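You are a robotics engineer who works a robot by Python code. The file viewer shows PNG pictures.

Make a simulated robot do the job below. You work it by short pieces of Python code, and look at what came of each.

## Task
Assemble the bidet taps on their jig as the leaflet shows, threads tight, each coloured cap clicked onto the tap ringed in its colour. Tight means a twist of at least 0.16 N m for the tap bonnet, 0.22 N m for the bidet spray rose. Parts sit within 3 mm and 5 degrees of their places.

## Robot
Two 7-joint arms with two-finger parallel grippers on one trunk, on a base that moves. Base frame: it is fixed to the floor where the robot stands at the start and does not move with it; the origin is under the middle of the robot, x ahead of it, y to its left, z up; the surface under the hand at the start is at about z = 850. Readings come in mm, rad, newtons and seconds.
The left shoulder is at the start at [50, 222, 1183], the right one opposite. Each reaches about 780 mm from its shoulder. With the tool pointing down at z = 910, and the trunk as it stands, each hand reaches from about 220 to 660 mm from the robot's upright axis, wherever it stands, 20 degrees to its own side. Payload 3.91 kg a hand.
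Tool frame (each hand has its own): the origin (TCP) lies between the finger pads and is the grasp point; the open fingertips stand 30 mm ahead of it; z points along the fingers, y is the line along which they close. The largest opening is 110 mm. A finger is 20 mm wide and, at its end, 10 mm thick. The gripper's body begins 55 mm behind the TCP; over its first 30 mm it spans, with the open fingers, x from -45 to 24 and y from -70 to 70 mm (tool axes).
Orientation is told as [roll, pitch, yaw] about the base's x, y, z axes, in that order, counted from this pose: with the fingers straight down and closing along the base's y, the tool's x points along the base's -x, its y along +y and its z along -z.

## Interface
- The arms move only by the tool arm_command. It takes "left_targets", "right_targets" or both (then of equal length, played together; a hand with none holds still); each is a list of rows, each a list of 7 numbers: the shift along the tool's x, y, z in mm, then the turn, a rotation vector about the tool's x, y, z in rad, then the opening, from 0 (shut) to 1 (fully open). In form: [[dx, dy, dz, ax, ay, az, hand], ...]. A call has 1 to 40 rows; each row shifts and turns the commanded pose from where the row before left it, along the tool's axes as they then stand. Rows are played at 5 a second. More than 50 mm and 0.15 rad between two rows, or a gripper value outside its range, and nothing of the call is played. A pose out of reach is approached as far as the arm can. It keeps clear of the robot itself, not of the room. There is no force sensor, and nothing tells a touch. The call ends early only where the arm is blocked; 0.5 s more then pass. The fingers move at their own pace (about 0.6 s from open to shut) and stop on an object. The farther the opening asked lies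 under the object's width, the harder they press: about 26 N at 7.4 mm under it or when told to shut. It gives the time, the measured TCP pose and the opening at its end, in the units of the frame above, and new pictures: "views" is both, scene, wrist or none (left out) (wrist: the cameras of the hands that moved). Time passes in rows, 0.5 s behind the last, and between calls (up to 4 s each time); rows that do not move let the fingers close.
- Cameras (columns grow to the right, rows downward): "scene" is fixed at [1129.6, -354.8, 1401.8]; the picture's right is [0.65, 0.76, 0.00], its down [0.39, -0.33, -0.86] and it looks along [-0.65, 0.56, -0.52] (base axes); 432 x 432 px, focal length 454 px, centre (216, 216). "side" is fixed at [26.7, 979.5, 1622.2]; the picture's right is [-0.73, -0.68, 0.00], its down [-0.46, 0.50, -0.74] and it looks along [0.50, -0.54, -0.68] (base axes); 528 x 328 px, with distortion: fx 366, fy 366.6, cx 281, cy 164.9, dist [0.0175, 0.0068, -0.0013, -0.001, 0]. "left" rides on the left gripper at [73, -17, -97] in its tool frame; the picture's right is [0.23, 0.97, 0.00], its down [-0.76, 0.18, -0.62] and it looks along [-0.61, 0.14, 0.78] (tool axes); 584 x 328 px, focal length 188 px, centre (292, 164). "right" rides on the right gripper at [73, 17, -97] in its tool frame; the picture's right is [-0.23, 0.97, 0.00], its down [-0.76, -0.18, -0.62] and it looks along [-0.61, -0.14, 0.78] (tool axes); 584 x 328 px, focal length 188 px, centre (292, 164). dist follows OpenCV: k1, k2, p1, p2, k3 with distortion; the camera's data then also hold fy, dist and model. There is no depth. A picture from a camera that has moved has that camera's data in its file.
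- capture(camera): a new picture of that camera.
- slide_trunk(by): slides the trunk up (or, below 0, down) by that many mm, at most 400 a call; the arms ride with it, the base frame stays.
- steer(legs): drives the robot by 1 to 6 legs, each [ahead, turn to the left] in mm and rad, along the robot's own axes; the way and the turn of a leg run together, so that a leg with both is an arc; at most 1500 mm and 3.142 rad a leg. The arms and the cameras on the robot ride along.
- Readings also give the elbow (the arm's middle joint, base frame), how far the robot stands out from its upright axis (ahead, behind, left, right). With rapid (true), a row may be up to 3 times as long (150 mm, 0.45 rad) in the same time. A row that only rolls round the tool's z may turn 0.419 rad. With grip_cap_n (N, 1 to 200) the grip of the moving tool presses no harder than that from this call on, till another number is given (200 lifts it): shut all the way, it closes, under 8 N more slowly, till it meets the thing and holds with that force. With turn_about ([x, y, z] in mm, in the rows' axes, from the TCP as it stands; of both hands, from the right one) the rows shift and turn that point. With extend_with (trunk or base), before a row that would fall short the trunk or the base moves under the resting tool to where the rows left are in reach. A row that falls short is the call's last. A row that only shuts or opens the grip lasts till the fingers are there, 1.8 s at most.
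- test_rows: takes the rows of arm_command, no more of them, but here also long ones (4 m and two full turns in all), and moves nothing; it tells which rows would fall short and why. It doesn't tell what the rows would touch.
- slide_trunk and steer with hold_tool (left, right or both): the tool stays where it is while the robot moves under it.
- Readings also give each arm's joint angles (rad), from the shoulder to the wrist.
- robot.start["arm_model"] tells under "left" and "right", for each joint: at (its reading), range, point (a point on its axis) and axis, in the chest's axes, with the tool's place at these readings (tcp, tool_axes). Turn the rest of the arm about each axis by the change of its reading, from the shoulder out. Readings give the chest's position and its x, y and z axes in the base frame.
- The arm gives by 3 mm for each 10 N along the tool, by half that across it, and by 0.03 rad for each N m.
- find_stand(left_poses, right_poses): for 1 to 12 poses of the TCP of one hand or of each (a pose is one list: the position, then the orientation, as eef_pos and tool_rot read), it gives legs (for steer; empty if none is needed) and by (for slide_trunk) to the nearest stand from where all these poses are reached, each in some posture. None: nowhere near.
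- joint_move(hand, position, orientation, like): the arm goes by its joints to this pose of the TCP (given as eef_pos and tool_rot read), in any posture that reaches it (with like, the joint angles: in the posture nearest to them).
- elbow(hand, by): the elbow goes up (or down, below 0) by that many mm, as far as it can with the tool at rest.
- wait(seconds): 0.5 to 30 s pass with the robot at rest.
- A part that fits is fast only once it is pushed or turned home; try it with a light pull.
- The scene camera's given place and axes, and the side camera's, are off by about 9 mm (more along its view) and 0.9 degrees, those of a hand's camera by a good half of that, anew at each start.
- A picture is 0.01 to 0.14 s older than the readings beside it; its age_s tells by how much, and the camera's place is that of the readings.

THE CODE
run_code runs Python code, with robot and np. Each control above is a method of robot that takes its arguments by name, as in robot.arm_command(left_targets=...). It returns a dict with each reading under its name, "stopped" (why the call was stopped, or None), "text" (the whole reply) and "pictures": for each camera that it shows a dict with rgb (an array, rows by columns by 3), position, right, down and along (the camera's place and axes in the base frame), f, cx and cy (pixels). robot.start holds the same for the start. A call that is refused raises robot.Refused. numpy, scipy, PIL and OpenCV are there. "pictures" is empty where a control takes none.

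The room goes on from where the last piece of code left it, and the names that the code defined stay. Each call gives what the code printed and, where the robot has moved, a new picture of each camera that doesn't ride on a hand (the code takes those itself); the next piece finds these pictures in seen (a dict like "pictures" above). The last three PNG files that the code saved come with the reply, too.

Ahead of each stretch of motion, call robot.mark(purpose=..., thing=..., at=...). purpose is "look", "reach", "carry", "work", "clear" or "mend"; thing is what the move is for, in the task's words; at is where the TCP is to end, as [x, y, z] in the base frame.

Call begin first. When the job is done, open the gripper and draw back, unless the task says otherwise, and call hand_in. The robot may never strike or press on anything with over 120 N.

Request:
begin()

```text
The code runs in /workdir/runs/start0.
clock: 0.0
left_eef_pos: [279.5, 292.3, 1197.8]
left_tool_rot: [0.001, 0.0, -0.001]
left_width: 110.1
left_joint angles: [0.03, 2.087, 0.529, 2.145, -0.834, 1.691, -2.384]
left_elbow: [60.9, 477.9, 1338.2]
right_eef_pos: [402.5, -17.3, 1068.8]
right_tool_rot: [-0.001, -0.002, -0.002]
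right_width: 109.7
right_joint angles: [1.627, 0.305, -1.386, 1.705, 1.653, -1.763, 1.414]
right_elbow: [338.7, -290.6, 1205.8]
trunk travel left (down, up): [-425.0, 57.0]
robot x, y, heading: [0.3, 0.1, -0.001]
stands out: [448.0, 293.0, 550.0, 350.0]
chest position: [0.9, -0.1, 1182.2]
chest axes: [[1.0, 0.0, 0.0], [0.0, 1.0, 0.0], [0.0, 0.0, 1.0]]
at 0 s; pictures: scene, side
```

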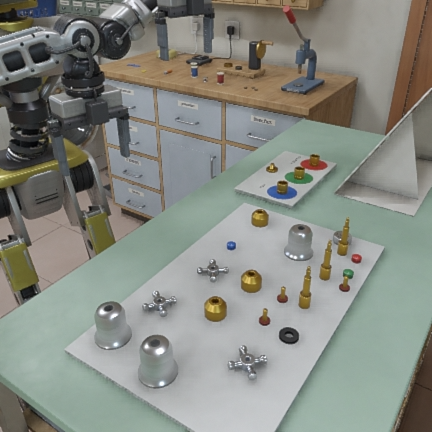

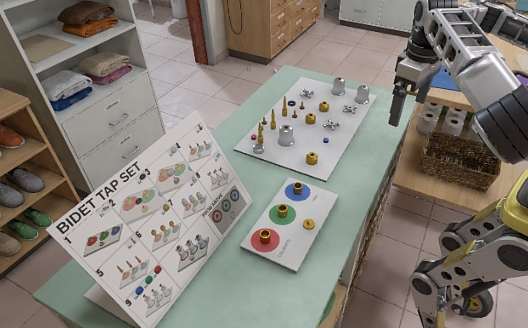

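```python
import numpy as np, cv2, os
from PIL import Image
print(robot.start.keys())
print(robot.start['text'])
print(robot.start['arm_model'])
def save(p,name,s=2,crop=None):
    im=p['rgb'] if isinstance(p,dict) else p
    if crop: im=im[crop[1]:crop[3],crop[0]:crop[2]]
    im=cv2.resize(im,None,fx=s,fy=s,interpolation=cv2.INTER_CUBIC)
    Image.fromarray(im).save(name)
P0={}
for c in ['scene','side','left','right']:
    r=robot.capture(camera=c)
    P0[c]=r['pictures'][c]
    print(c,{k:v for k,v in P0[c].items() if k!='rgb'})
save(P0['side'],'a.png',5,(40,100,270,328))
save(P0['left'],'b.png',2)
save(P0['right'],'c.png',2)
print(os.getcwd())
```

```text
dict_keys(['stopped', 'text', 'clock', 'left_eef_pos', 'left_tool_rot', 'left_width', 'left_joint angles', 'left_elbow', 'right_eef_pos', 'right_tool_rot', 'right_width', 'right_joint angles', 'right_elbow', 'trunk travel left (down, up)', 'robot x, y, heading', 'stands out', 'chest position', 'chest axes', 'pictures', 'arm_model'])
clock: 0.0
left_eef_pos: [279.5, 292.3, 1197.8]
left_tool_rot: [0.001, 0.0, -0.001]
left_width: 110.1
left_joint angles: [0.03, 2.087, 0.529, 2.145, -0.834, 1.691, -2.384]
left_elbow: [60.9, 477.9, 1338.2]
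right_eef_pos: [402.5, -17.3, 1068.8]
right_tool_rot: [-0.001, -0.002, -0.002]
right_width: 109.7
right_joint angles: [1.627, 0.305, -1.386, 1.705, 1.653, -1.763, 1.414]
right_elbow: [338.7, -290.6, 1205.8]
trunk travel left (down, up): [-425.0, 57.0]
robot x, y, heading: [0.3, 0.1, -0.001]
stands out: [448.0, 293.0, 550.0, 350.0]
chest position: [0.9, -0.1, 1182.2]
chest axes: [[1.0, 0.0, 0.0], [0.0, 1.0, 0.0], [0.0, 0.0, 1.0]]
{'left': {'at': [0.02985, 2.08829, 0.52936, 2.14536, -0.83357, 1.69175, -2.38342], 'range': [[-1.15192, 2.96706], [-0.40143, 2.56563], [-2.56563, 2.56563], [0.03491, 2.51327], [-2.86234, 2.86234], [-2.00713, 2.00713], [-3.00197, 3.00197]], 'point': [[50.0, 157.8, 0.0], [50.0, 222.2, 0.0], [48.7, 299.8, 44.1], [62.6, 475.9, 156.4], [138.1, 424.9, 180.9], [279.3, 291.3, 204.6], [279.3, 291.3, 149.6]], 'axis': [[0.0, -1.0, 0.0], [0.9996, 0.0, 0.0298], [0.0147, -0.8691, -0.4944], [0.527, 0.427, -0.7348], [-0.7213, 0.682, -0.1211], [0.687, 0.7266, 0.0001], [-0.0004, 0.0002, 1.0]], 'slides': [False, False, False, False, False, False, False], 'tcp': [279.4, 291.3, 14.6], 'tool_axes': [[-1.0, -0.0008, -0.0004], [-0.0008, 1.0, -0.0002], [0.0004, -0.0002, -1.0]]}, 'right': {'at': [1.62665, 0.30473, -1.38527, 1.70571, 1.6523, -1.76366, 1.41389], 'range': [[-1.15192, 2.96706], [-0.40143, 2.56563], [-2.56563, 2.56563], [0.03491, 2.51327], [-2.86234, 2.86234], [-2.00713, 2.00713], [-3.00197, 3.00197]], 'point': [[50.0, -157.8, 0.0], [50.0, -222.2, 0.0], [135.0, -249.0, 4.7], [339.1, -292.8, 19.8], [372.9, -206.9, 39.1], [403.0, -17.1, 76.6], [403.0, -17.1, 21.6]], 'axis': [[0.0, -1.0, 0.0], [0.0558, 0.0, -0.9984], [0.9524, -0.3001, 0.0532], [-0.1101, -0.176, 0.9782], [0.1536, 0.9694, 0.1917], [0.9877, -0.1565, -0.0002], [-0.0002, 0.0, -1.0]], 'slides': [False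, False, False, False, False, False, False], 'tcp': [403.0, -17.0, -113.4], 'tool_axes': [[-1.0, 0.0003, 0.0002], [0.0003, 1.0, 0.0], [-0.0002, 0.0, -1.0]]}}
scene {'position': array([1129.6, -354.8, 1401.8]), 'right': array([0.6481, 0.7615, 0.    ]), 'down': array([ 0.3925, -0.334 , -0.857 ]), 'along': array([-0.6526,  0.5554, -0.5154]), 'f': 454.4, 'cx': 216.0, 'cy': 216.0, 'age_s': 0.071}
side {'position': array([  26.7,  979.5, 1622.2]), 'right': array([-0.7348, -0.6783,  0.    ]), 'down': array([-0.4582,  0.4964, -0.7374]), 'along': array([ 0.5001, -0.5418, -0.6755]), 'f': 366.0, 'cx': 281.0, 'cy': 164.9, 'fy': 366.6, 'dist': array([ 0.0175,  0.0068, -0.0013, -0.001 ,  0.    ]), 'model': 'radial', 'age_s': 0.088}
left {'position': array([ 205.1,  274. , 1293.8]), 'right': array([-0.2276,  0.9738, -0.001 ]), 'down': array([0.7611, 0.1785, 0.6236]), 'along': array([ 0.6074,  0.1412, -0.7817]), 'f': 187.5, 'cx': 292.0, 'cy': 164.0, 'age_s': 0.024}
right {'position': array([ 3.3150e+02, -4.0000e-01,  1.1676e+03]), 'right': array([ 2.276e-01,  9.738e-01, -2.000e-04]), 'down': array([ 0.7624, -0.178 ,  0.6222]), 'along': array([ 0.6058, -0.1417, -0.7829]), 'f': 187.5, 'cx': 292.0, 'cy': 164.0, 'age_s': 0.024}
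/workdir/runs/start0
at 0 s; pictures: a.png, b.png, c.png
```

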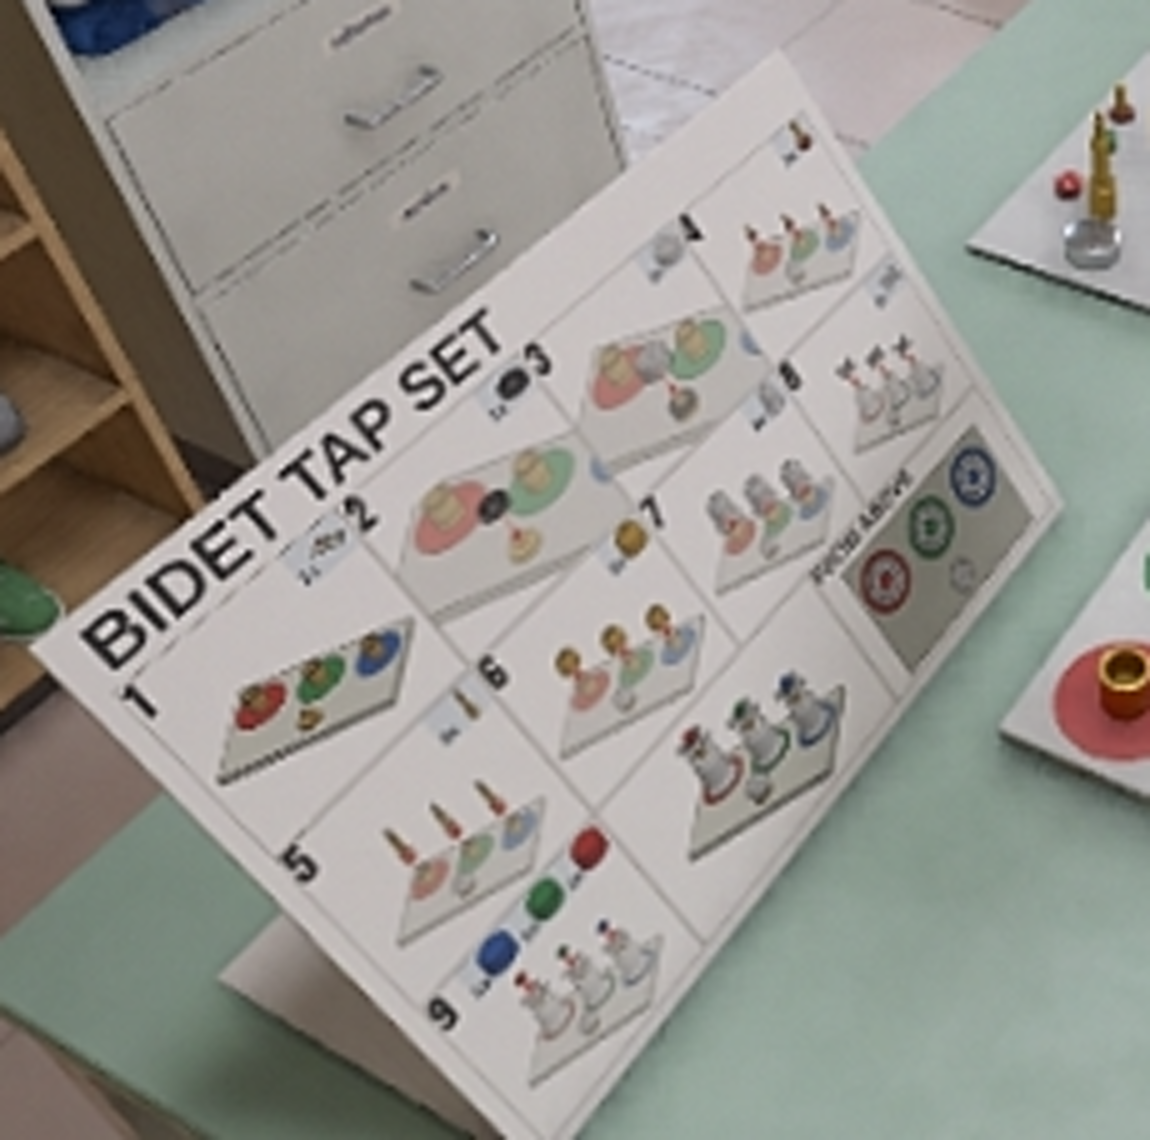

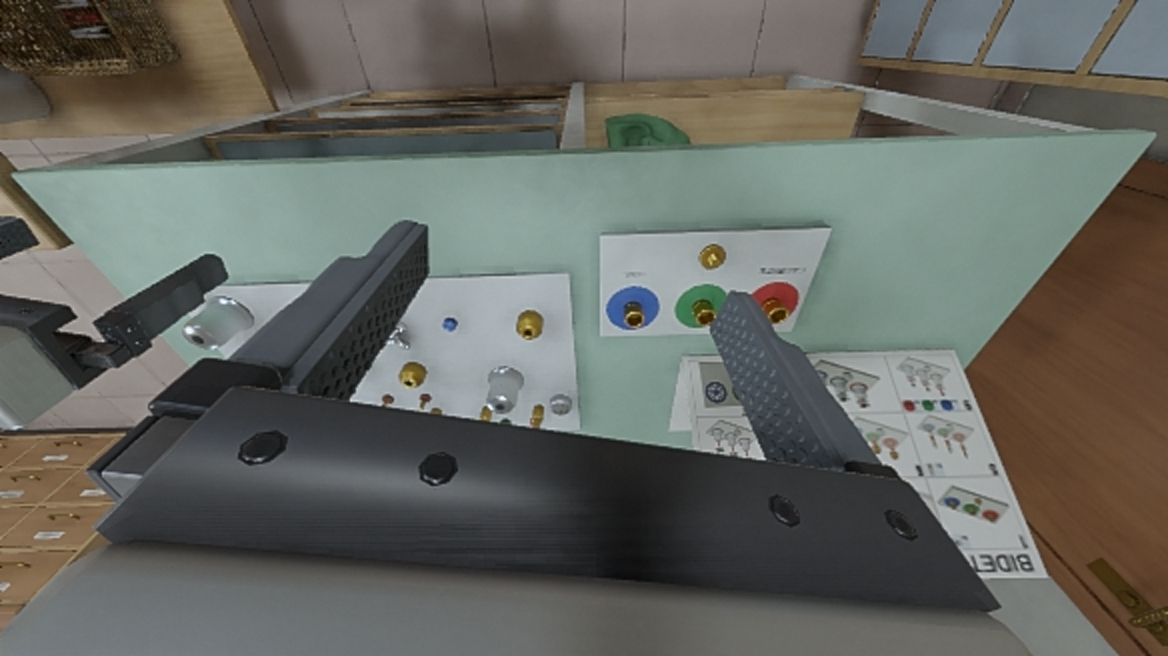

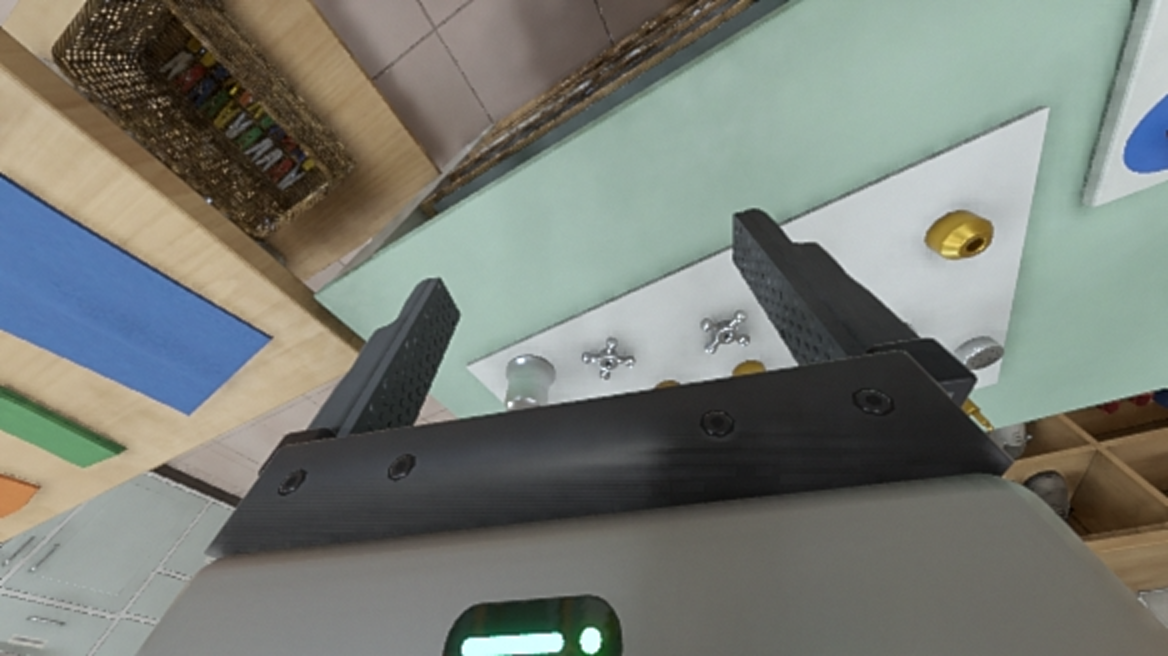

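```python
def avg(c,n=6):
    ps=[robot.capture(camera=c)['pictures'][c] for i in range(n)]
    p=dict(ps[-1]); 
    p['rgbf']=np.mean([q['rgb'].astype(float) for q in ps],0)
    p['rgb']=np.clip(p['rgbf']+.5,0,255).astype(np.uint8)
    p['sd']=np.std([q['rgb'].astype(float) for q in ps],0).mean()
    return p
A0={c:avg(c,8) for c in ['scene','side','left','right']}
print([A0[c]['sd'] for c in A0])
src=np.float32([[40+30/5,100+650/5],[40+780/5,100+50/5],[40+1063/5,100+505/5],[40+545/5,100+1170/5]])-0.4
W,H=1500,1100
M=cv2.getPerspectiveTransform(src,np.float32([[0,0],[W,0],[W,H],[0,H]]))
Image.fromarray(cv2.warpPerspective(A0['side']['rgb'],M,(W,H),flags=cv2.INTER_LANCZOS4)).save('a.png')
save(A0['scene'],'b.png',4,(50,130,400,432))
save(A0['side'],'c.png',6,(220,60,390,280))
```

```text
[np.float64(0.6908266636091333), np.float64(0.7126622906716475), np.float64(4.460379412682971), np.float64(6.577959386526318)]
at 0 s; pictures: a.png, b.png, c.png
```

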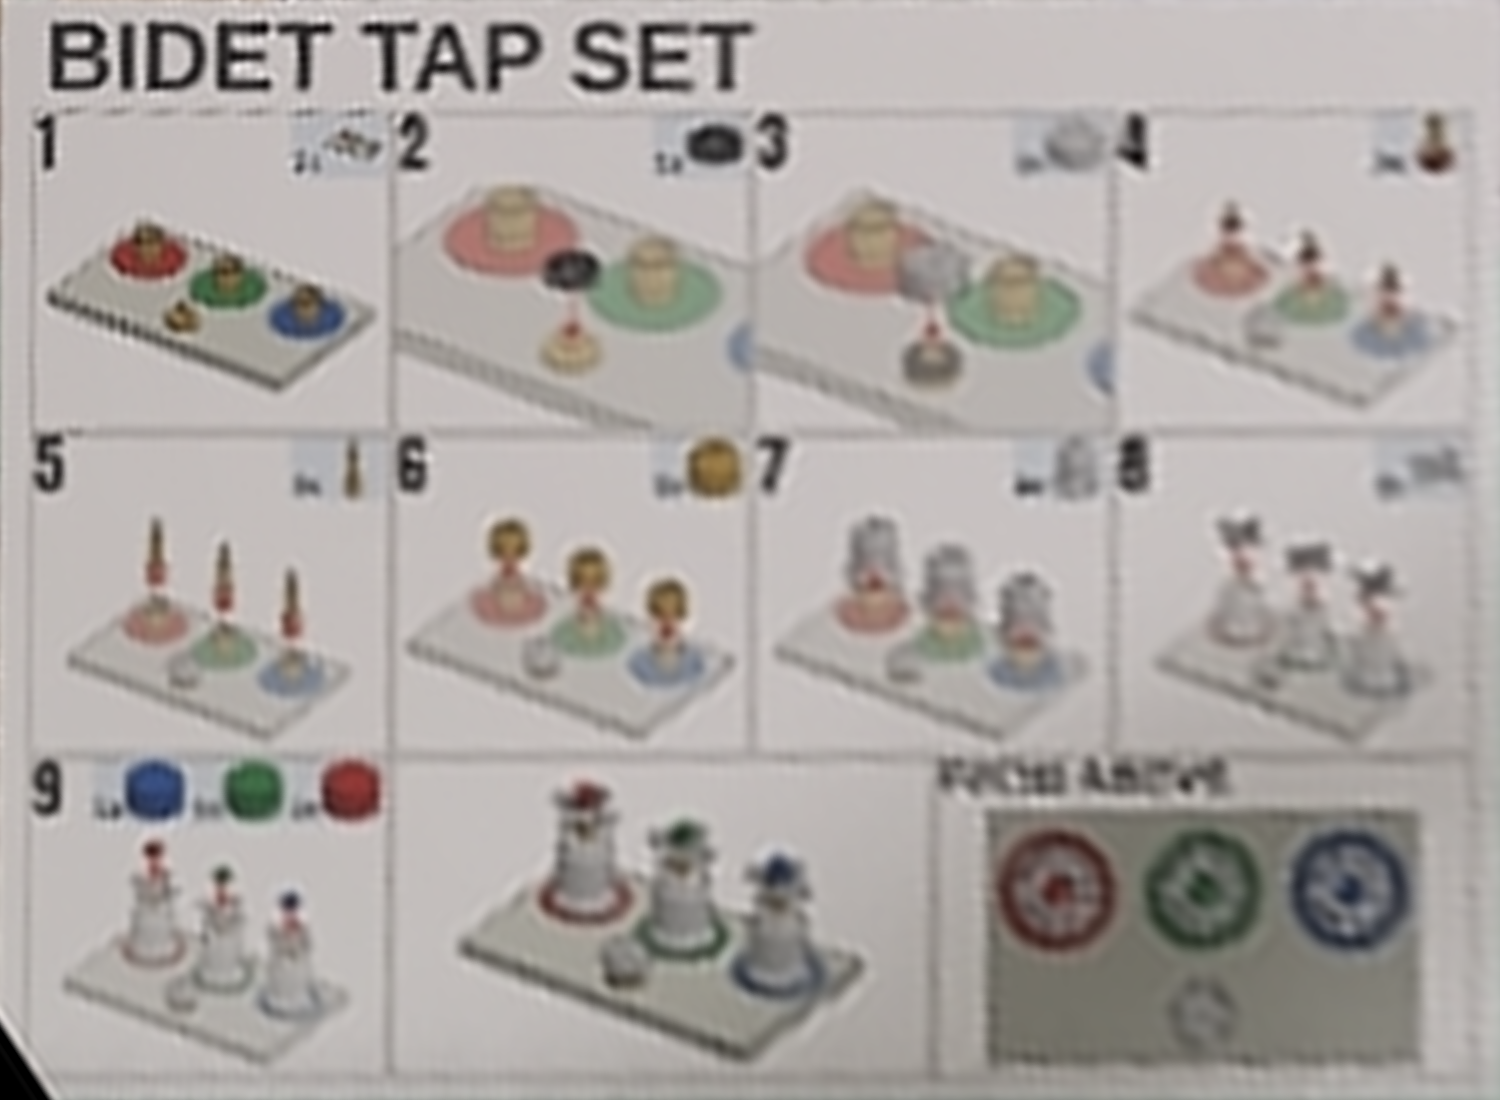

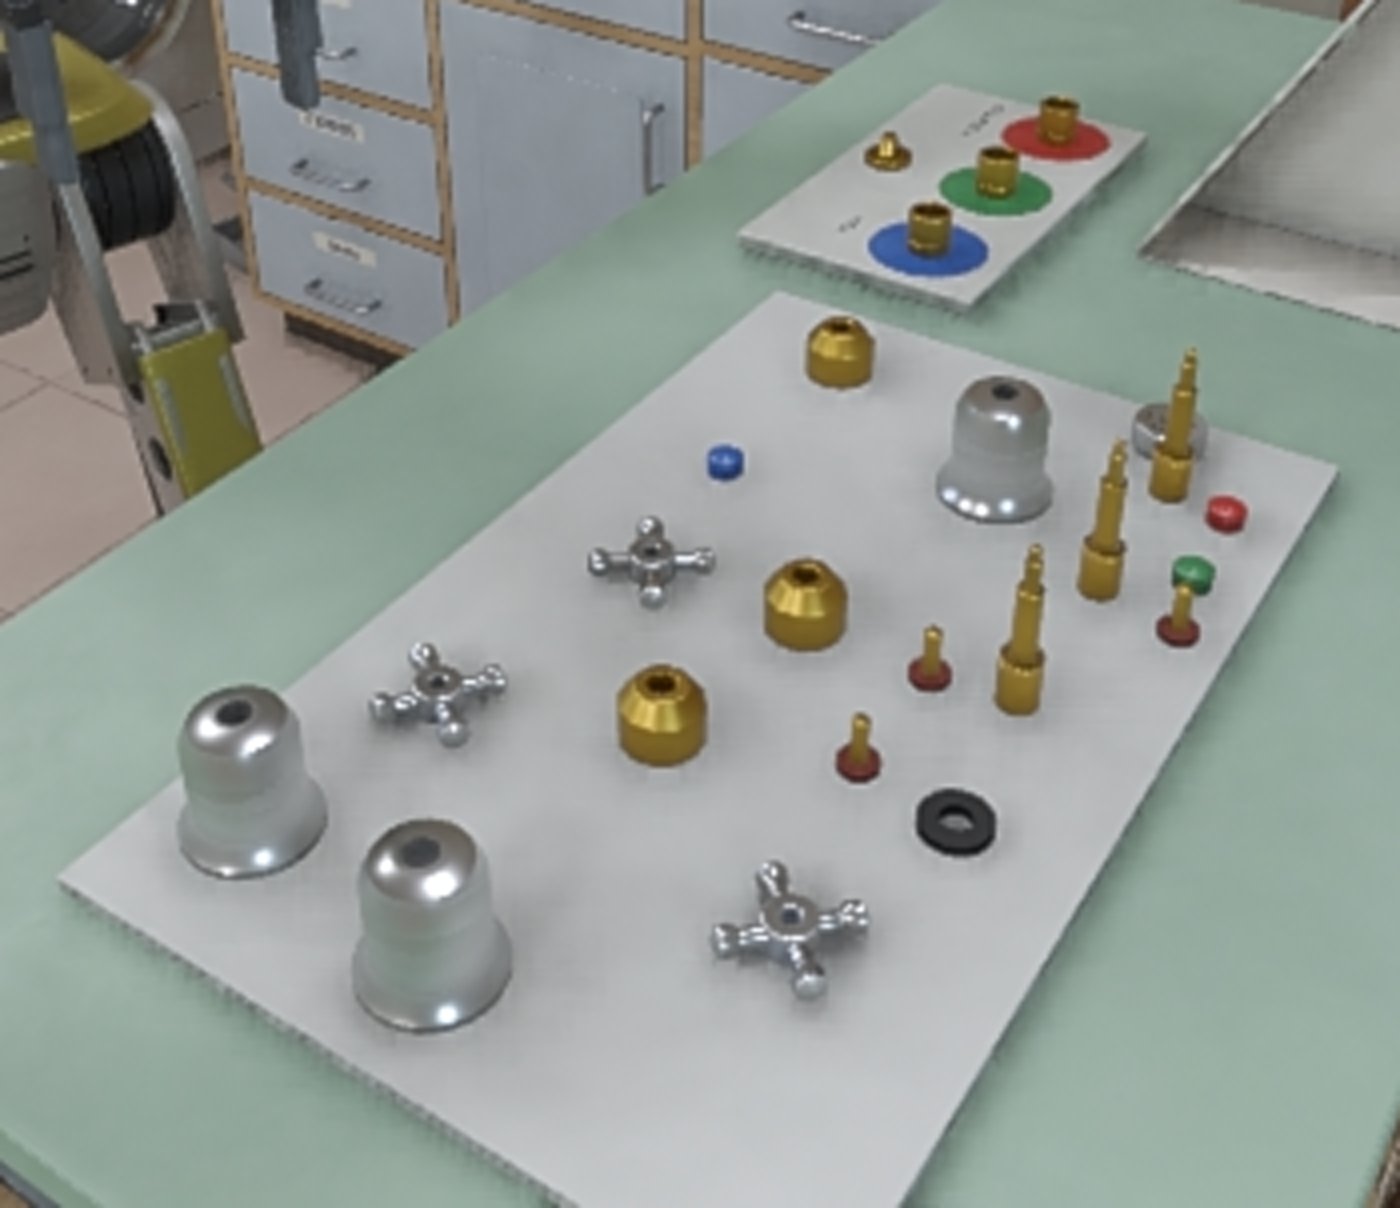

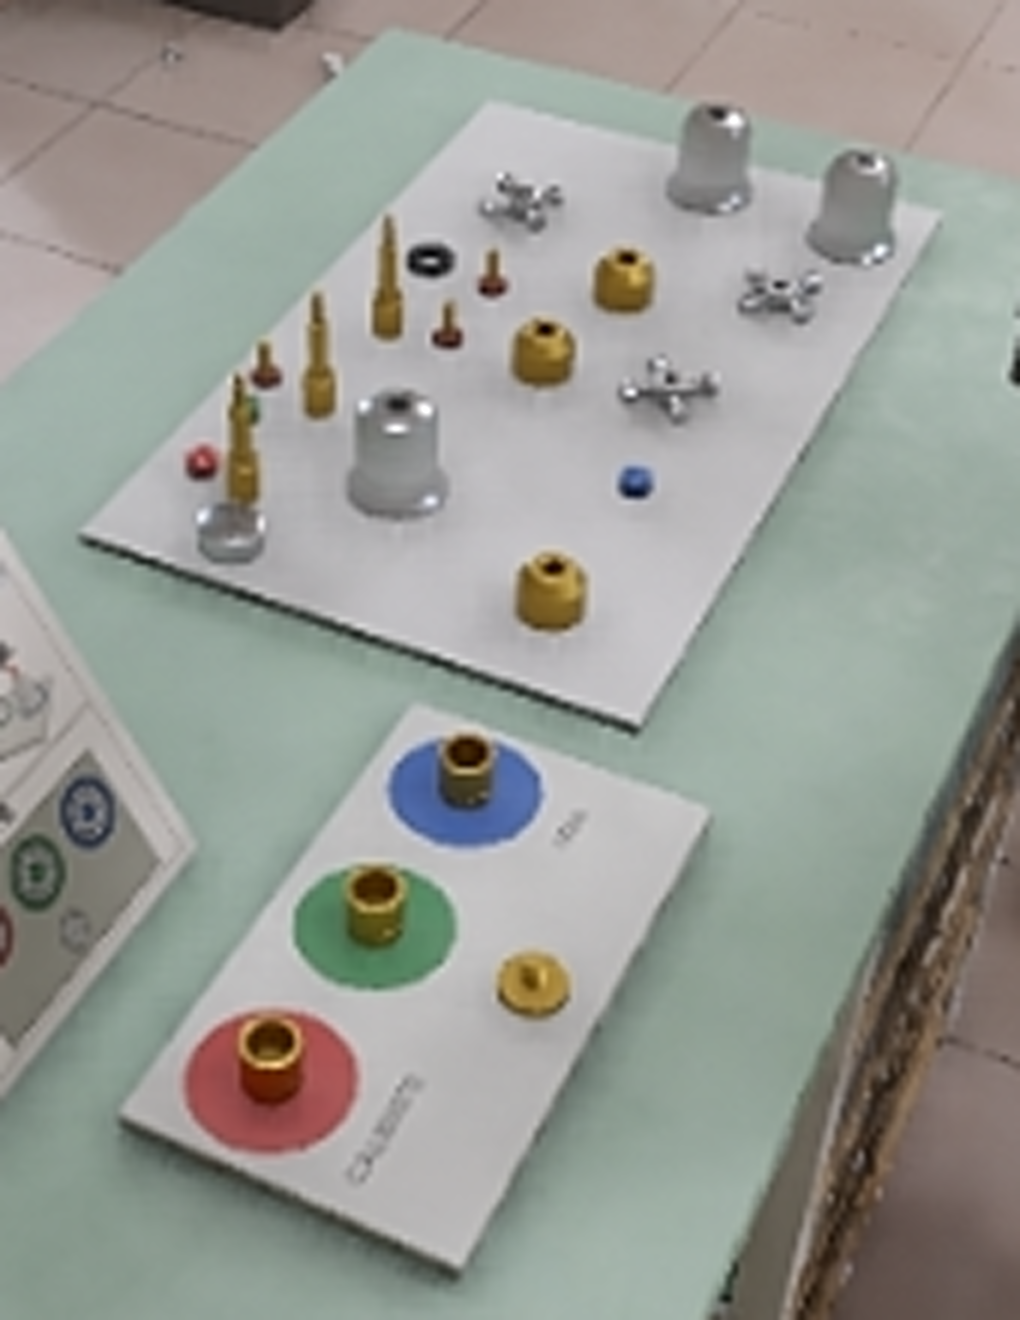

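```python
save(A0['left'],'a.png',5,(160,100,450,230))
save(A0['right'],'b.png',4,(220,0,584,230))
ps=[robot.capture(camera='left')['pictures']['left'] for i in range(6)]
for p in ps: print(p['position'],p['along'],p['rgb'].mean((0,1)),p['age_s'])
g0=cv2.cvtColor(ps[0]['rgb'],cv2.COLOR_RGB2GRAY).astype(np.float32)
for p in ps[1:]:
    print(cv2.phaseCorrelate(g0,cv2.cvtColor(p['rgb'],cv2.COLOR_RGB2GRAY).astype(np.float32)))
save(ps[0],'c.png',5,(160,100,450,230))
```

```text
[ 205.1  274.  1293.8] [ 0.6074  0.1412 -0.7817] [102.97094784 104.58843552  98.59561372] 0.024
[ 205.1  274.  1293.8] [ 0.6074  0.1412 -0.7817] [97.2300733  98.77136757 93.07521717] 0.024
[ 205.1  274.  1293.8] [ 0.6074  0.1412 -0.7817] [106.40954414 108.07779089 101.90708528] 0.024
[ 205.1  274.  1293.8] [ 0.6074  0.1412 -0.7817] [104.13397406 105.77017729  99.7222373 ] 0.024
[ 205.1  274.  1293.8] [ 0.6074  0.1412 -0.7817] [110.63206336 112.3565768  105.96711076] 0.024
[ 205.1  274.  1293.8] [ 0.6074  0.1412 -0.7817] [117.28859004 119.11153107 112.3778504 ] 0.024
((-0.0009526610912189426, 0.0021320363079837534), 0.9982522348827786)
((0.002376375480309889, 0.0009055879008030843), 1.0000962340301938)
((0.0006394802305749181, 0.0024621175443257926), 0.9990014845530192)
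((-0.0006358315026773198, 0.0019759967281345325), 0.998893131768262)
((-9.164854174059656e-05, 0.002345910431813536), 0.9998196502085085)
at 0 s; pictures: a.png, b.png, c.png
```

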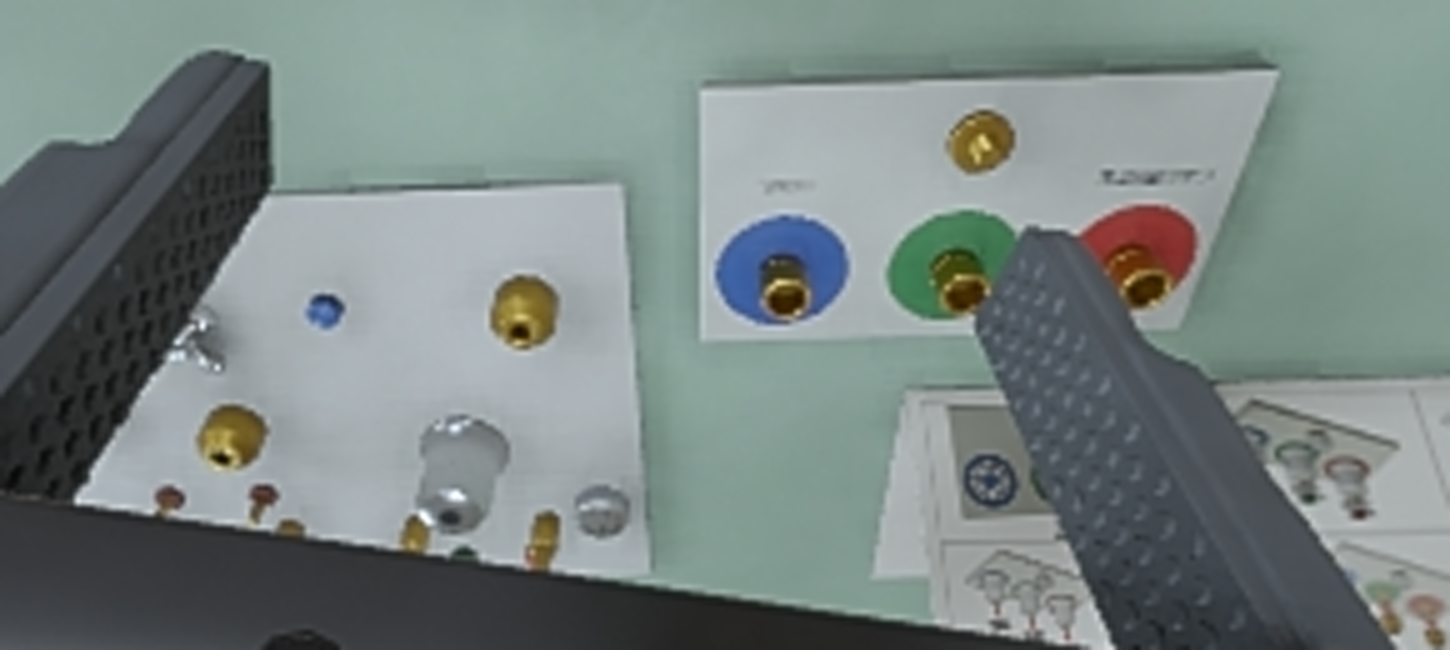

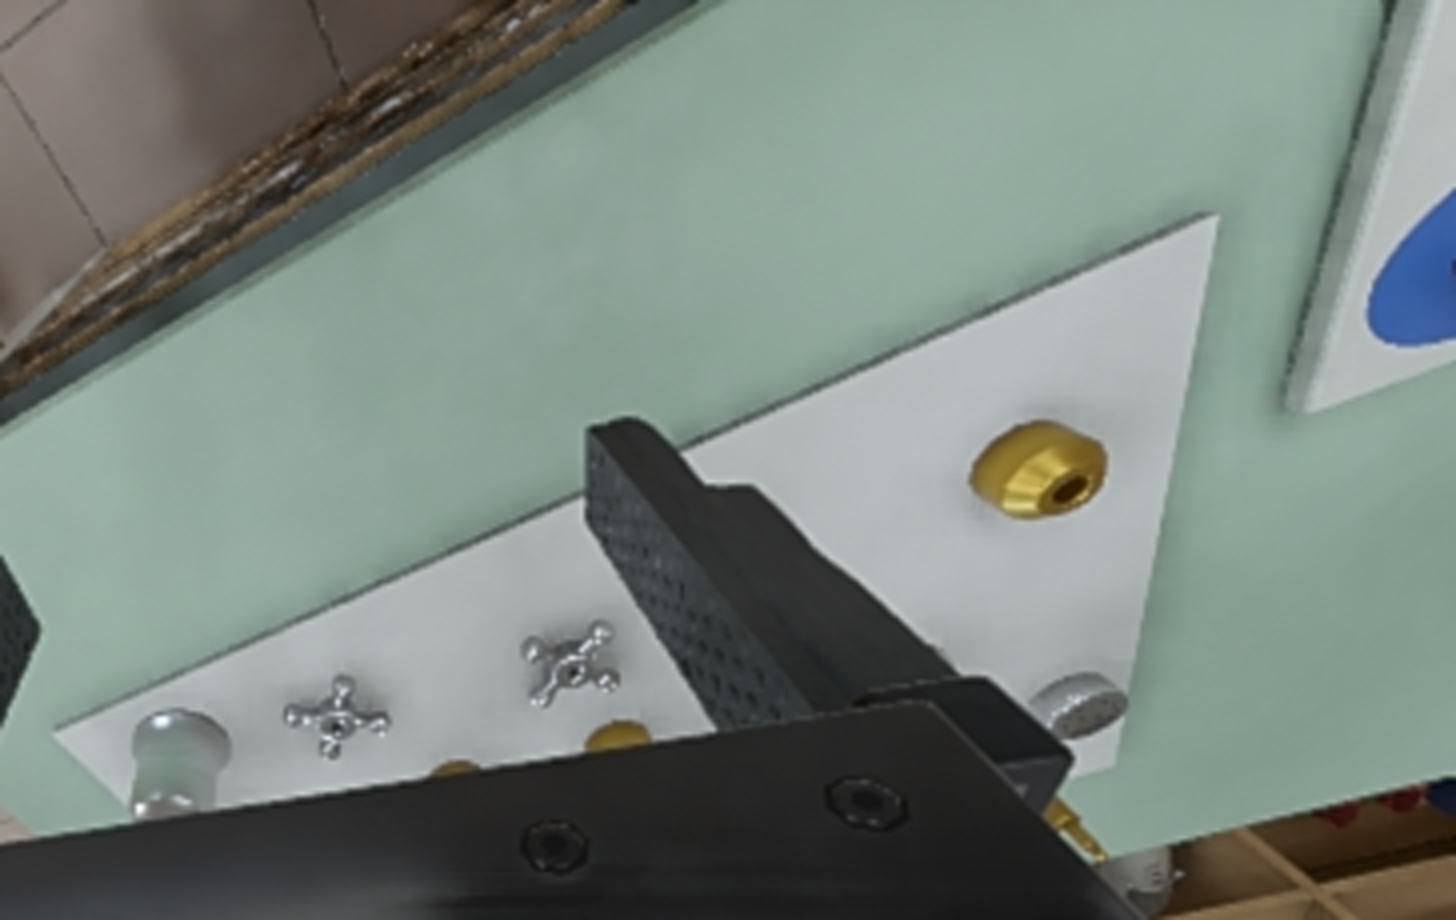

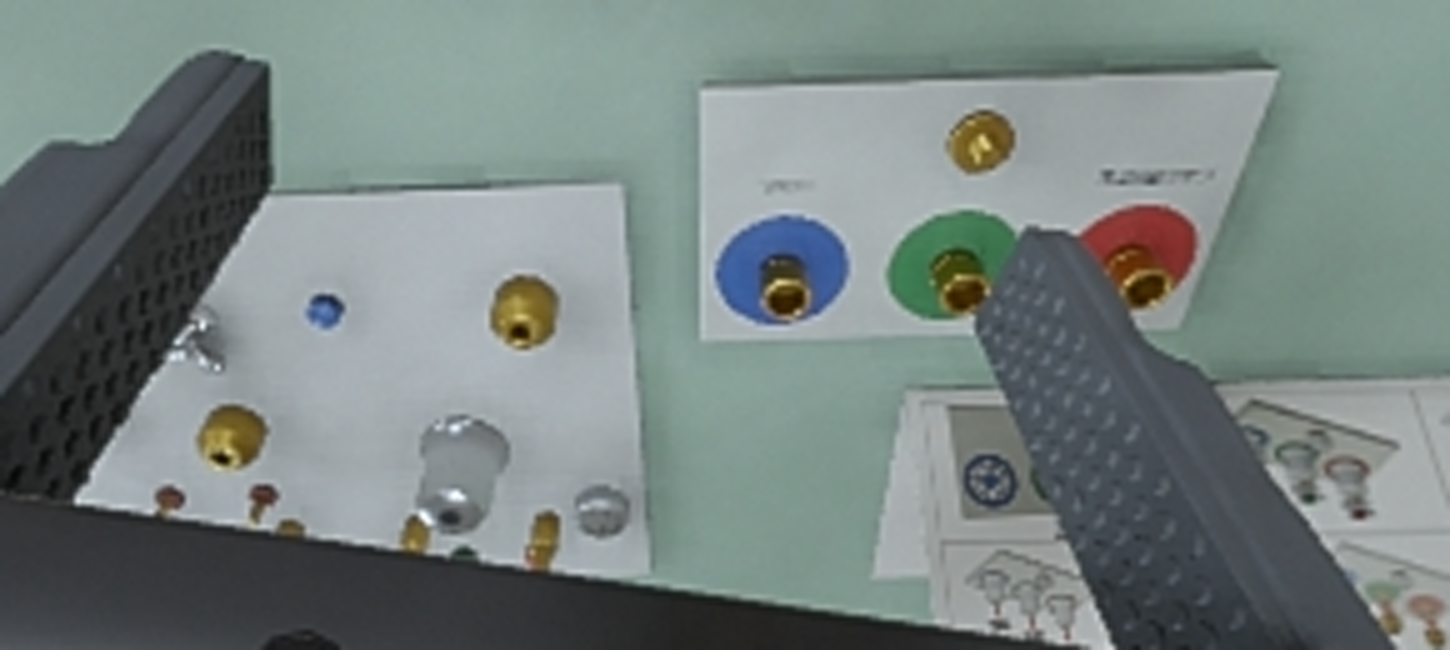

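```python
from scipy.spatial.transform import Rotation as Rot
from scipy.optimize import least_squares
np.set_printoptions(precision=2,suppress=True,linewidth=160)
def Z(d,x0,y0,s): return {k:(x0+v[0]/s,y0+v[1]/s) for k,v in d.items()}
obs0={}
obs0['scene']=Z(dict(tNL=(779,291),tFL=(1338,466),tNR=(59,879),jNL=(941,84),jFL=(1148,133),jFR=(968,303),jNR=(738,236),rB=(928,249),rG=(996,190),rR=(1056,137),bB=(930,211),bG=(998,154),bR=(1059,103),stub=(890,134),fl=(888,155),
 boA=(842,325),boB=(806,573),boC=(661,682),shA=(1005,392),shB=(233,712),shC=(421,851),H1=(652,553),H2=(438,682),H3=(791,916),S1=(1191,351),S2=(1121,443),S3=(1036,548),J1=(1184,589),J2=(934,629),J3=(862,717),W=(956,817),cB=(725,458),cR=(1226,509),cG=(1193,571),rose=(1169,422)),50,130,4)
obs0['side']=Z(dict(tNL=(638,723),tFL=(79,535),tNR=(941,213),tFR=(489,101),jNL=(459,1268),jFL=(119,1114),jFR=(414,705),jNR=(710,810),rB=(465,791),rG=(374,926),rR=(271,1080),bB=(466,750),bG=(375,885),bR=(270,1037),stub=(534,970),fl=(533,982),
 boA=(554,567),boB=(545,329),boC=(626,257),shA=(397,403),shB=(866,158),shC=(717,112),H1=(670,380),H2=(781,286),H3=(521,192),S1=(238,376),S2=(317,294),S3=(388,217),J1=(264,343),J2=(449,302),J3=(493,251),W=(430,258),cB=(635,477),cR=(202,458),cG=(246,405),rose=(229,522)),220,60,6)
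obs0['left']=Z(dict(tNL=(622,184),tFL=(651,573),jNL=(1278,70),jFL=(1178,328),jFR=(700,340),jNR=(700,88),rB=(782,270),bB=(786,297),bG=(965,292),bR=(1147,288),boA=(519,333),boB=(222,458),shA=(451,517),cB=(323,314),rose=(602,516),fl=(981,143)),160,100,5)
obs0['right']=Z(dict(tNL=(1219,215),tNR=(54,733),tFL=(1115,765),jFR=(1306,413),boA=(1070,491),H1=(573,673),H2=(337,727),rose=(1085,712)),220,0,4)
def orth(R):
    u,s,vt=np.linalg.svd(R); return u@vt
class Cam:
    def __init__(s,p,C=None,R=None):
        s.p=p; s.C=np.array(p['position'],float) if C is None else C
        s.R=orth(np.array([p['right'],p['down'],p['along']]).T) if R is None else R
        s.f=p['f']; s.fy=p.get('fy',p['f']); s.cx=p['cx']; s.cy=p['cy']; s.d=p.get('dist',None)
    def adj(s,d):
        return Cam(s.p,s.C+s.R@d[:3],s.R@Rot.from_rotvec(d[3:6]).as_matrix())
    def proj(s,X):
        X=np.asarray(X,float); q=(X-s.C)@s.R; x=q[...,0]/q[...,2]; y=q[...,1]/q[...,2]
        if s.d is not None:
            k1,k2,p1,p2,k3=s.d; r2=x*x+y*y; g=1+k1*r2+k2*r2**2+k3*r2**3
            x,y=x*g+2*p1*x*y+p2*(r2+2*x*x),y*g+p1*(r2+2*y*y)+2*p2*x*y
        return np.stack([s.cx+s.f*x,s.cy+s.fy*y],-1)
    def ray(s,uv):
        uv=np.asarray(uv,float); x=(uv[...,0]-s.cx)/s.f; y=(uv[...,1]-s.cy)/s.fy
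        if s.d is not None:
            x0,y0=x,y; k1,k2,p1,p2,k3=s.d
            for i in range(6):
                r2=x*x+y*y; g=1+k1*r2+k2*r2**2+k3*r2**3
                x,y=(x0-2*p1*x*y-p2*(r2+2*x*x))/g,(y0-p1*(r2+2*y*y)-2*p2*x*y)/g
        return np.stack([x,y,np.ones_like(x)],-1)@s.R.T
    def onz(s,uv,z):
        d=s.ray(uv); return s.C+d*((z-s.C[2])/d[...,2])[...,None]
def tri(cs,uvs):
    A=np.zeros((3,3));b=np.zeros(3)
    for c,uv in zip(cs,uvs):
        d=c.ray(uv); d=d/np.linalg.norm(d); M=np.eye(3)-np.outer(d,d); A+=M; b+=M@c.C
    return np.linalg.solve(A,b)
C0={c:Cam(A0[c]) for c in A0}
names=[k for k in obs0['side'] if sum(k in obs0[c] for c in obs0)>=2]
X0=np.array([tri([C0[c] for c in obs0 if k in obs0[c]],[obs0[c][k] for c in obs0 if k in obs0[c]]) for k in names])
cl=list(obs0)
def res(x):
    r=[];X=x[24:].reshape(-1,3)
    for i,c in enumerate(cl):
        d=x[6*i:6*i+6]; cam=C0[c].adj(d); sg=1 if i<2 else .55
        r+=list(d[:3]/(6*sg))+list(d[3:]/(0.01*sg))
        for j,k in enumerate(names):
            if k in obs0[c]: r+=list((cam.proj(X[j])-obs0[c][k])/0.35)
    D=dict(zip(names,X))
    for g in [['tNL','tFL','tNR'],['jNL','jFL','jFR','jNR','rB','rG','rR'],['bB','bG','bR'],['boA','boB','boC'],['shA','shB','shC'],['S1','S2','S3'],['J1','J2','J3'],['H1','H2','H3'],['cB','cR','cG']]:
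        z=np.array([D[k][2] for k in g]); r+=list((z-z.mean())/0.2)
    return np.array(r)
sol=least_squares(res,np.r_[np.zeros(24),X0.ravel()],loss='soft_l1',x_scale='jac')
print(np.sqrt(np.mean(sol.fun**2)))
for i,c in enumerate(cl): print(c,sol.x[6*i:6*i+3],np.degrees(sol.x[6*i+3:6*i+6]))
PT=dict(zip(names,sol.x[24:].reshape(-1,3)))
C1={c:C0[c].adj(sol.x[6*i:6*i+6]) for i,c in enumerate(cl)}
for k in names: print(k,PT[k],[ (c[:2],np.round(C1[c].proj(PT[k])-obs0[c][k],1).tolist()) for c in cl if k in obs0[c]])
```

```text
0.5081150455890642
scene [ 1.17  2.76 11.62] [-0.33  0.07  0.43]
side [ 1.11 -1.13 -8.72] [ 0.45  0.05 -0.05]
left [ 0.38 -0.2   3.14] [ 0.45  0.27 -0.  ]
right [-2.28  2.22 -1.35] [-0.25 -0.26  0.09]
tNL [453.69 313.64 857.47] [('sc', [-0.0, -0.0]), ('si', [-0.1, 0.3]), ('le', [-0.1, 0.0]), ('ri', [-0.0, -0.0])]
tFL [771.06 403.15 857.46] [('sc', [0.1, -0.1]), ('si', [-0.0, -0.3]), ('le', [0.1, -0.3]), ('ri', [-0.1, -0.1])]
tNR [ 600.58 -208.24  857.42] [('sc', [0.1, -0.1]), ('si', [0.1, -0.1]), ('ri', [-0.1, 0.1])]
jNL [316.88 608.23 862.61] [('sc', [-0.1, -0.1]), ('si', [-0.1, -0.3]), ('le', [0.2, -0.0])]
jFL [469.38 650.25 862.65] [('sc', [-0.1, 0.1]), ('si', [-0.3, -0.2]), ('le', [0.1, -0.3])]
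jFR [542.61 380.9  862.61] [('sc', [0.1, -0.2]), ('si', [0.2, -0.5]), ('le', [0.4, -0.1]), ('ri', [-0.1, 0.0])]
jNR [390.05 339.43 862.58] [('sc', [0.1, -0.9]), ('si', [0.2, -0.3]), ('le', [0.0, 0.1])]
rB [483.56 411.29 862.67] [('sc', [0.1, 0.1]), ('si', [-0.0, 0.1]), ('le', [-0.1, -0.1])]
rG [458.77 503.26 862.68] [('sc', [-0.1, 0.3]), ('si', [-0.1, 0.2])]
rR [433.65 595.28 862.69] [('sc', [-0.1, 0.6]), ('si', [-0.1, 0.1])]
bB [483.57 410.43 889.83] [('sc', [0.1, -0.1]), ('si', [0.3, 0.2]), ('le', [-0.1, 0.3])]
bG [458.44 502.29 889.84] [('sc', [0.0, -0.1]), ('si', [0.2, 0.2]), ('le', [-0.1, 0.3])]
bR [433.46 594.63 889.88] [('sc', [0.0, -0.0]), ('si', [0.0, 0.6]), ('le', [-0.3, 0.1])]
stub [380.37 485.64 881.68] [('sc', [0.1, 0.0]), ('si', [0.1, -0.0])]
fl [383.01 482.34 868.44] [('sc', [0.2, -0.1]), ('si', [-0.0, -0.0]), ('le', [-0.1, -0.2])]
boA [541.21 275.42 887.69] [('sc', [-0.2, 0.1]), ('si', [-0.2, -0.3]), ('le', [0.1, -0.1]), ('ri', [0.1, 0.0])]
boB [681.66 110.64 887.7 ] [('sc', [-0.0, 0.0]), ('si', [-0.1, -0.1]), ('le', [0.0, -0.1])]
boC [693.55  16.03 887.7 ] [('sc', [0.0, 0.0]), ('si', [0.1, 0.0])]
shA [670.23 254.74 916.79] [('sc', [-0.0, -0.2]), ('si', [-0.1, -0.1]), ('le', [-0.1, 0.1])]
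shB [ 624.65 -138.29  916.87] [('sc', [0.0, 0.1]), ('si', [0.0, 0.3])]
shC [ 729.25 -123.66  916.86] [('sc', [0.0, 0.0]), ('si', [0.1, 0.1])]
H1 [609.41  82.19 871.8 ] [('sc', [-0.1, -0.3]), ('si', [-0.2, -0.3]), ('ri', [-0.0, 0.1])]
H2 [618.27 -43.96 871.89] [('sc', [-0.1, 0.1]), ('si', [-0.2, -0.1]), ('ri', [0.1, -0.3])]
H3 [806.19 -18.52 871.88] [('sc', [-0.0, 0.0]), ('si', [-0.0, 0.2])]
S1 [727.4  319.   939.62] [('sc', [-0.0, 0.1]), ('si', [-0.1, 0.1])]
S2 [752.7  231.82 939.56] [('sc', [-0.1, -0.1]), ('si', [-0.2, -0.2])]
S3 [776.66 144.94 939.59] [('sc', [-0.0, 0.0]), ('si', [-0.0, 0.0])]
J1 [796.56 230.18 885.51] [('sc', [0.1, -0.1]), ('si', [0.2, -0.4])]
J2 [742.98 126.83 885.58] [('sc', [-0.0, 0.1]), ('si', [-0.1, 0.2])]
J3 [760.41  64.86 885.57] [('sc', [-0.0, 0.0]), ('si', [-0.0, 0.1])]
W [807.79  70.26 863.1 ] [('sc', [-0.0, -0.0]), ('si', [-0.1, -0.0])]
cB [570.43 164.08 866.5 ] [('sc', [0.1, 0.0]), ('si', [0.1, -0.1]), ('le', [0.0, -0.1])]
cR [761.32 317.55 866.49] [('sc', [0.0, -0.0]), ('si', [0.0, -0.0])]
cG [779.26 265.27 866.49] [('sc', [-0.1, 0.0]), ('si', [-0.1, -0.0])]
rose [702.17 352.29 871.3 ] [('sc', [0.0, 0.2]), ('si', [0.5, 0.5]), ('le', [-0.1, 0.1]), ('ri', [0.2, 0.2])]
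at 0 s; pictures: none, as the robot has not moved
```

```python
th=np.arctan2(*( (PT['tFL']-PT['tNL'])[[1,0]])); th2=np.arctan2(*( (PT['jFL']-PT['jNL'])[[1,0]])); print(np.degrees(th),np.degrees(th2))
th=np.radians(15.5)
U=np.array([np.cos(th),np.sin(th),0]);V=np.array([-np.sin(th),np.cos(th),0])
def uv(X): return np.array([X@U,X@V,X[2]])
for k in names: print(k,uv(PT[k]))
for nm,c,p in [('edge','left',(7,86)),('edge','left',(577,65.5)),('edge','right',(157,146)),('edge','side',(220+392/6,60+30/6)),('edge','scene',(305,119)),('leafNR','left',(160+907/5,100+390/5)),('leafNL','left',(479,175.5)),('leafFR','left',(160+873/5,100+578/5))]:
    print(nm,c,uv(C1[c].onz(p,852.)))
print('leaf top',uv(tri([C1['side'],C1['left']],[(40+30/5,100+650/5),(1047/2,577/2)])))
save(A0['side'],'a.png',3,(330,100,528,328))
save(A0['scene'],'b.png',3,(0,0,250,432))
save(A0['left'],'c.png',3,(100,0,584,120))
poses=[[*PT[k][:2],890,0,0,th] for k in ['W','J1','S1','H3','bR','stub','shB']]
for ps in [poses,poses[:4],[poses[i] for i in (0,1,4)]]:
    try:
        r=robot.find_stand(left_poses=ps); print('L',r['text'])
        r=robot.find_stand(right_poses=ps); print('R',r['text'])
    except Exception as e: print(e)
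```

```text
15.751218735835518 15.405176997751074
tNL [521.01 180.99 857.47]
tFL [850.75 182.44 857.46]
tNR [ 523.09 -361.17  857.42]
jNL [467.9  501.42 862.61]
jFL [626.08 501.16 862.65]
jFR [624.67 222.04 862.61]
jNR [466.57 222.85 862.58]
rB [575.89 267.1  862.67]
rG [576.58 362.36 862.68]
rR [576.95 457.74 862.69]
bB [575.67 266.28 889.83]
bG [576.   361.51 889.84]
bR [576.6  457.17 889.88]
stub [496.32 366.33 881.68]
fl [497.98 362.44 868.44]
boA [595.13 120.78 887.69]
boB [686.43 -75.55 887.7 ]
boC [ 672.61 -169.89  887.7 ]
shA [713.93  66.36 916.79]
shB [ 564.98 -300.19  916.87]
shC [ 669.68 -314.04  916.86]
H1 [609.21 -83.65 871.8 ]
H2 [ 584.04 -207.58  871.89]
H3 [ 771.92 -233.29  871.88]
S1 [786.19 113.01 939.62]
S2 [787.27  22.24 939.56]
S3 [787.15 -67.88 939.59]
J1 [829.1    8.93 885.51]
J2 [749.86 -76.33 885.58]
J3 [ 750.09 -140.71  885.57]
W [ 797.18 -148.17  863.1 ]
cB [593.53   5.67 866.5 ]
cR [818.49 102.55 866.49]
cG [821.81  47.37 866.49]
rose [770.77 151.83 871.3 ]
edge left [ 370.18 -430.76  852.  ]
edge left [376.6  810.36 852.  ]
edge right [ 369.62 -432.28  852.  ]
edge side [ 967.66 -434.02  852.  ]
edge scene [389.56 816.14 852.  ]
leafNR left [679.86 351.8  852.  ]
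leafNL left [686.66 782.6  852.  ]
leafFR left [873.03 350.03 852.  ]
leaf top [ 830.19  770.59 1114.9 ]
L legs: None
by: None
R legs: None
by: None
L legs: [[0.0, -0.785], [106.1, 0.0], [0.0, -0.262]]
by: -100.0
R legs: [[0.0, 0.412], [1309.8, 0.0], [0.0, -0.935]]
by: 0.0
L legs: [[0.0, 0.412], [1309.8, 0.0], [0.0, 1.159]]
by: -100.0
R legs: [[0.0, 0.412], [1309.8, 0.0], [0.0, -1.983]]
by: -100.0
at 0 s; pictures: scene, side, a.png, b.png, c.png
```

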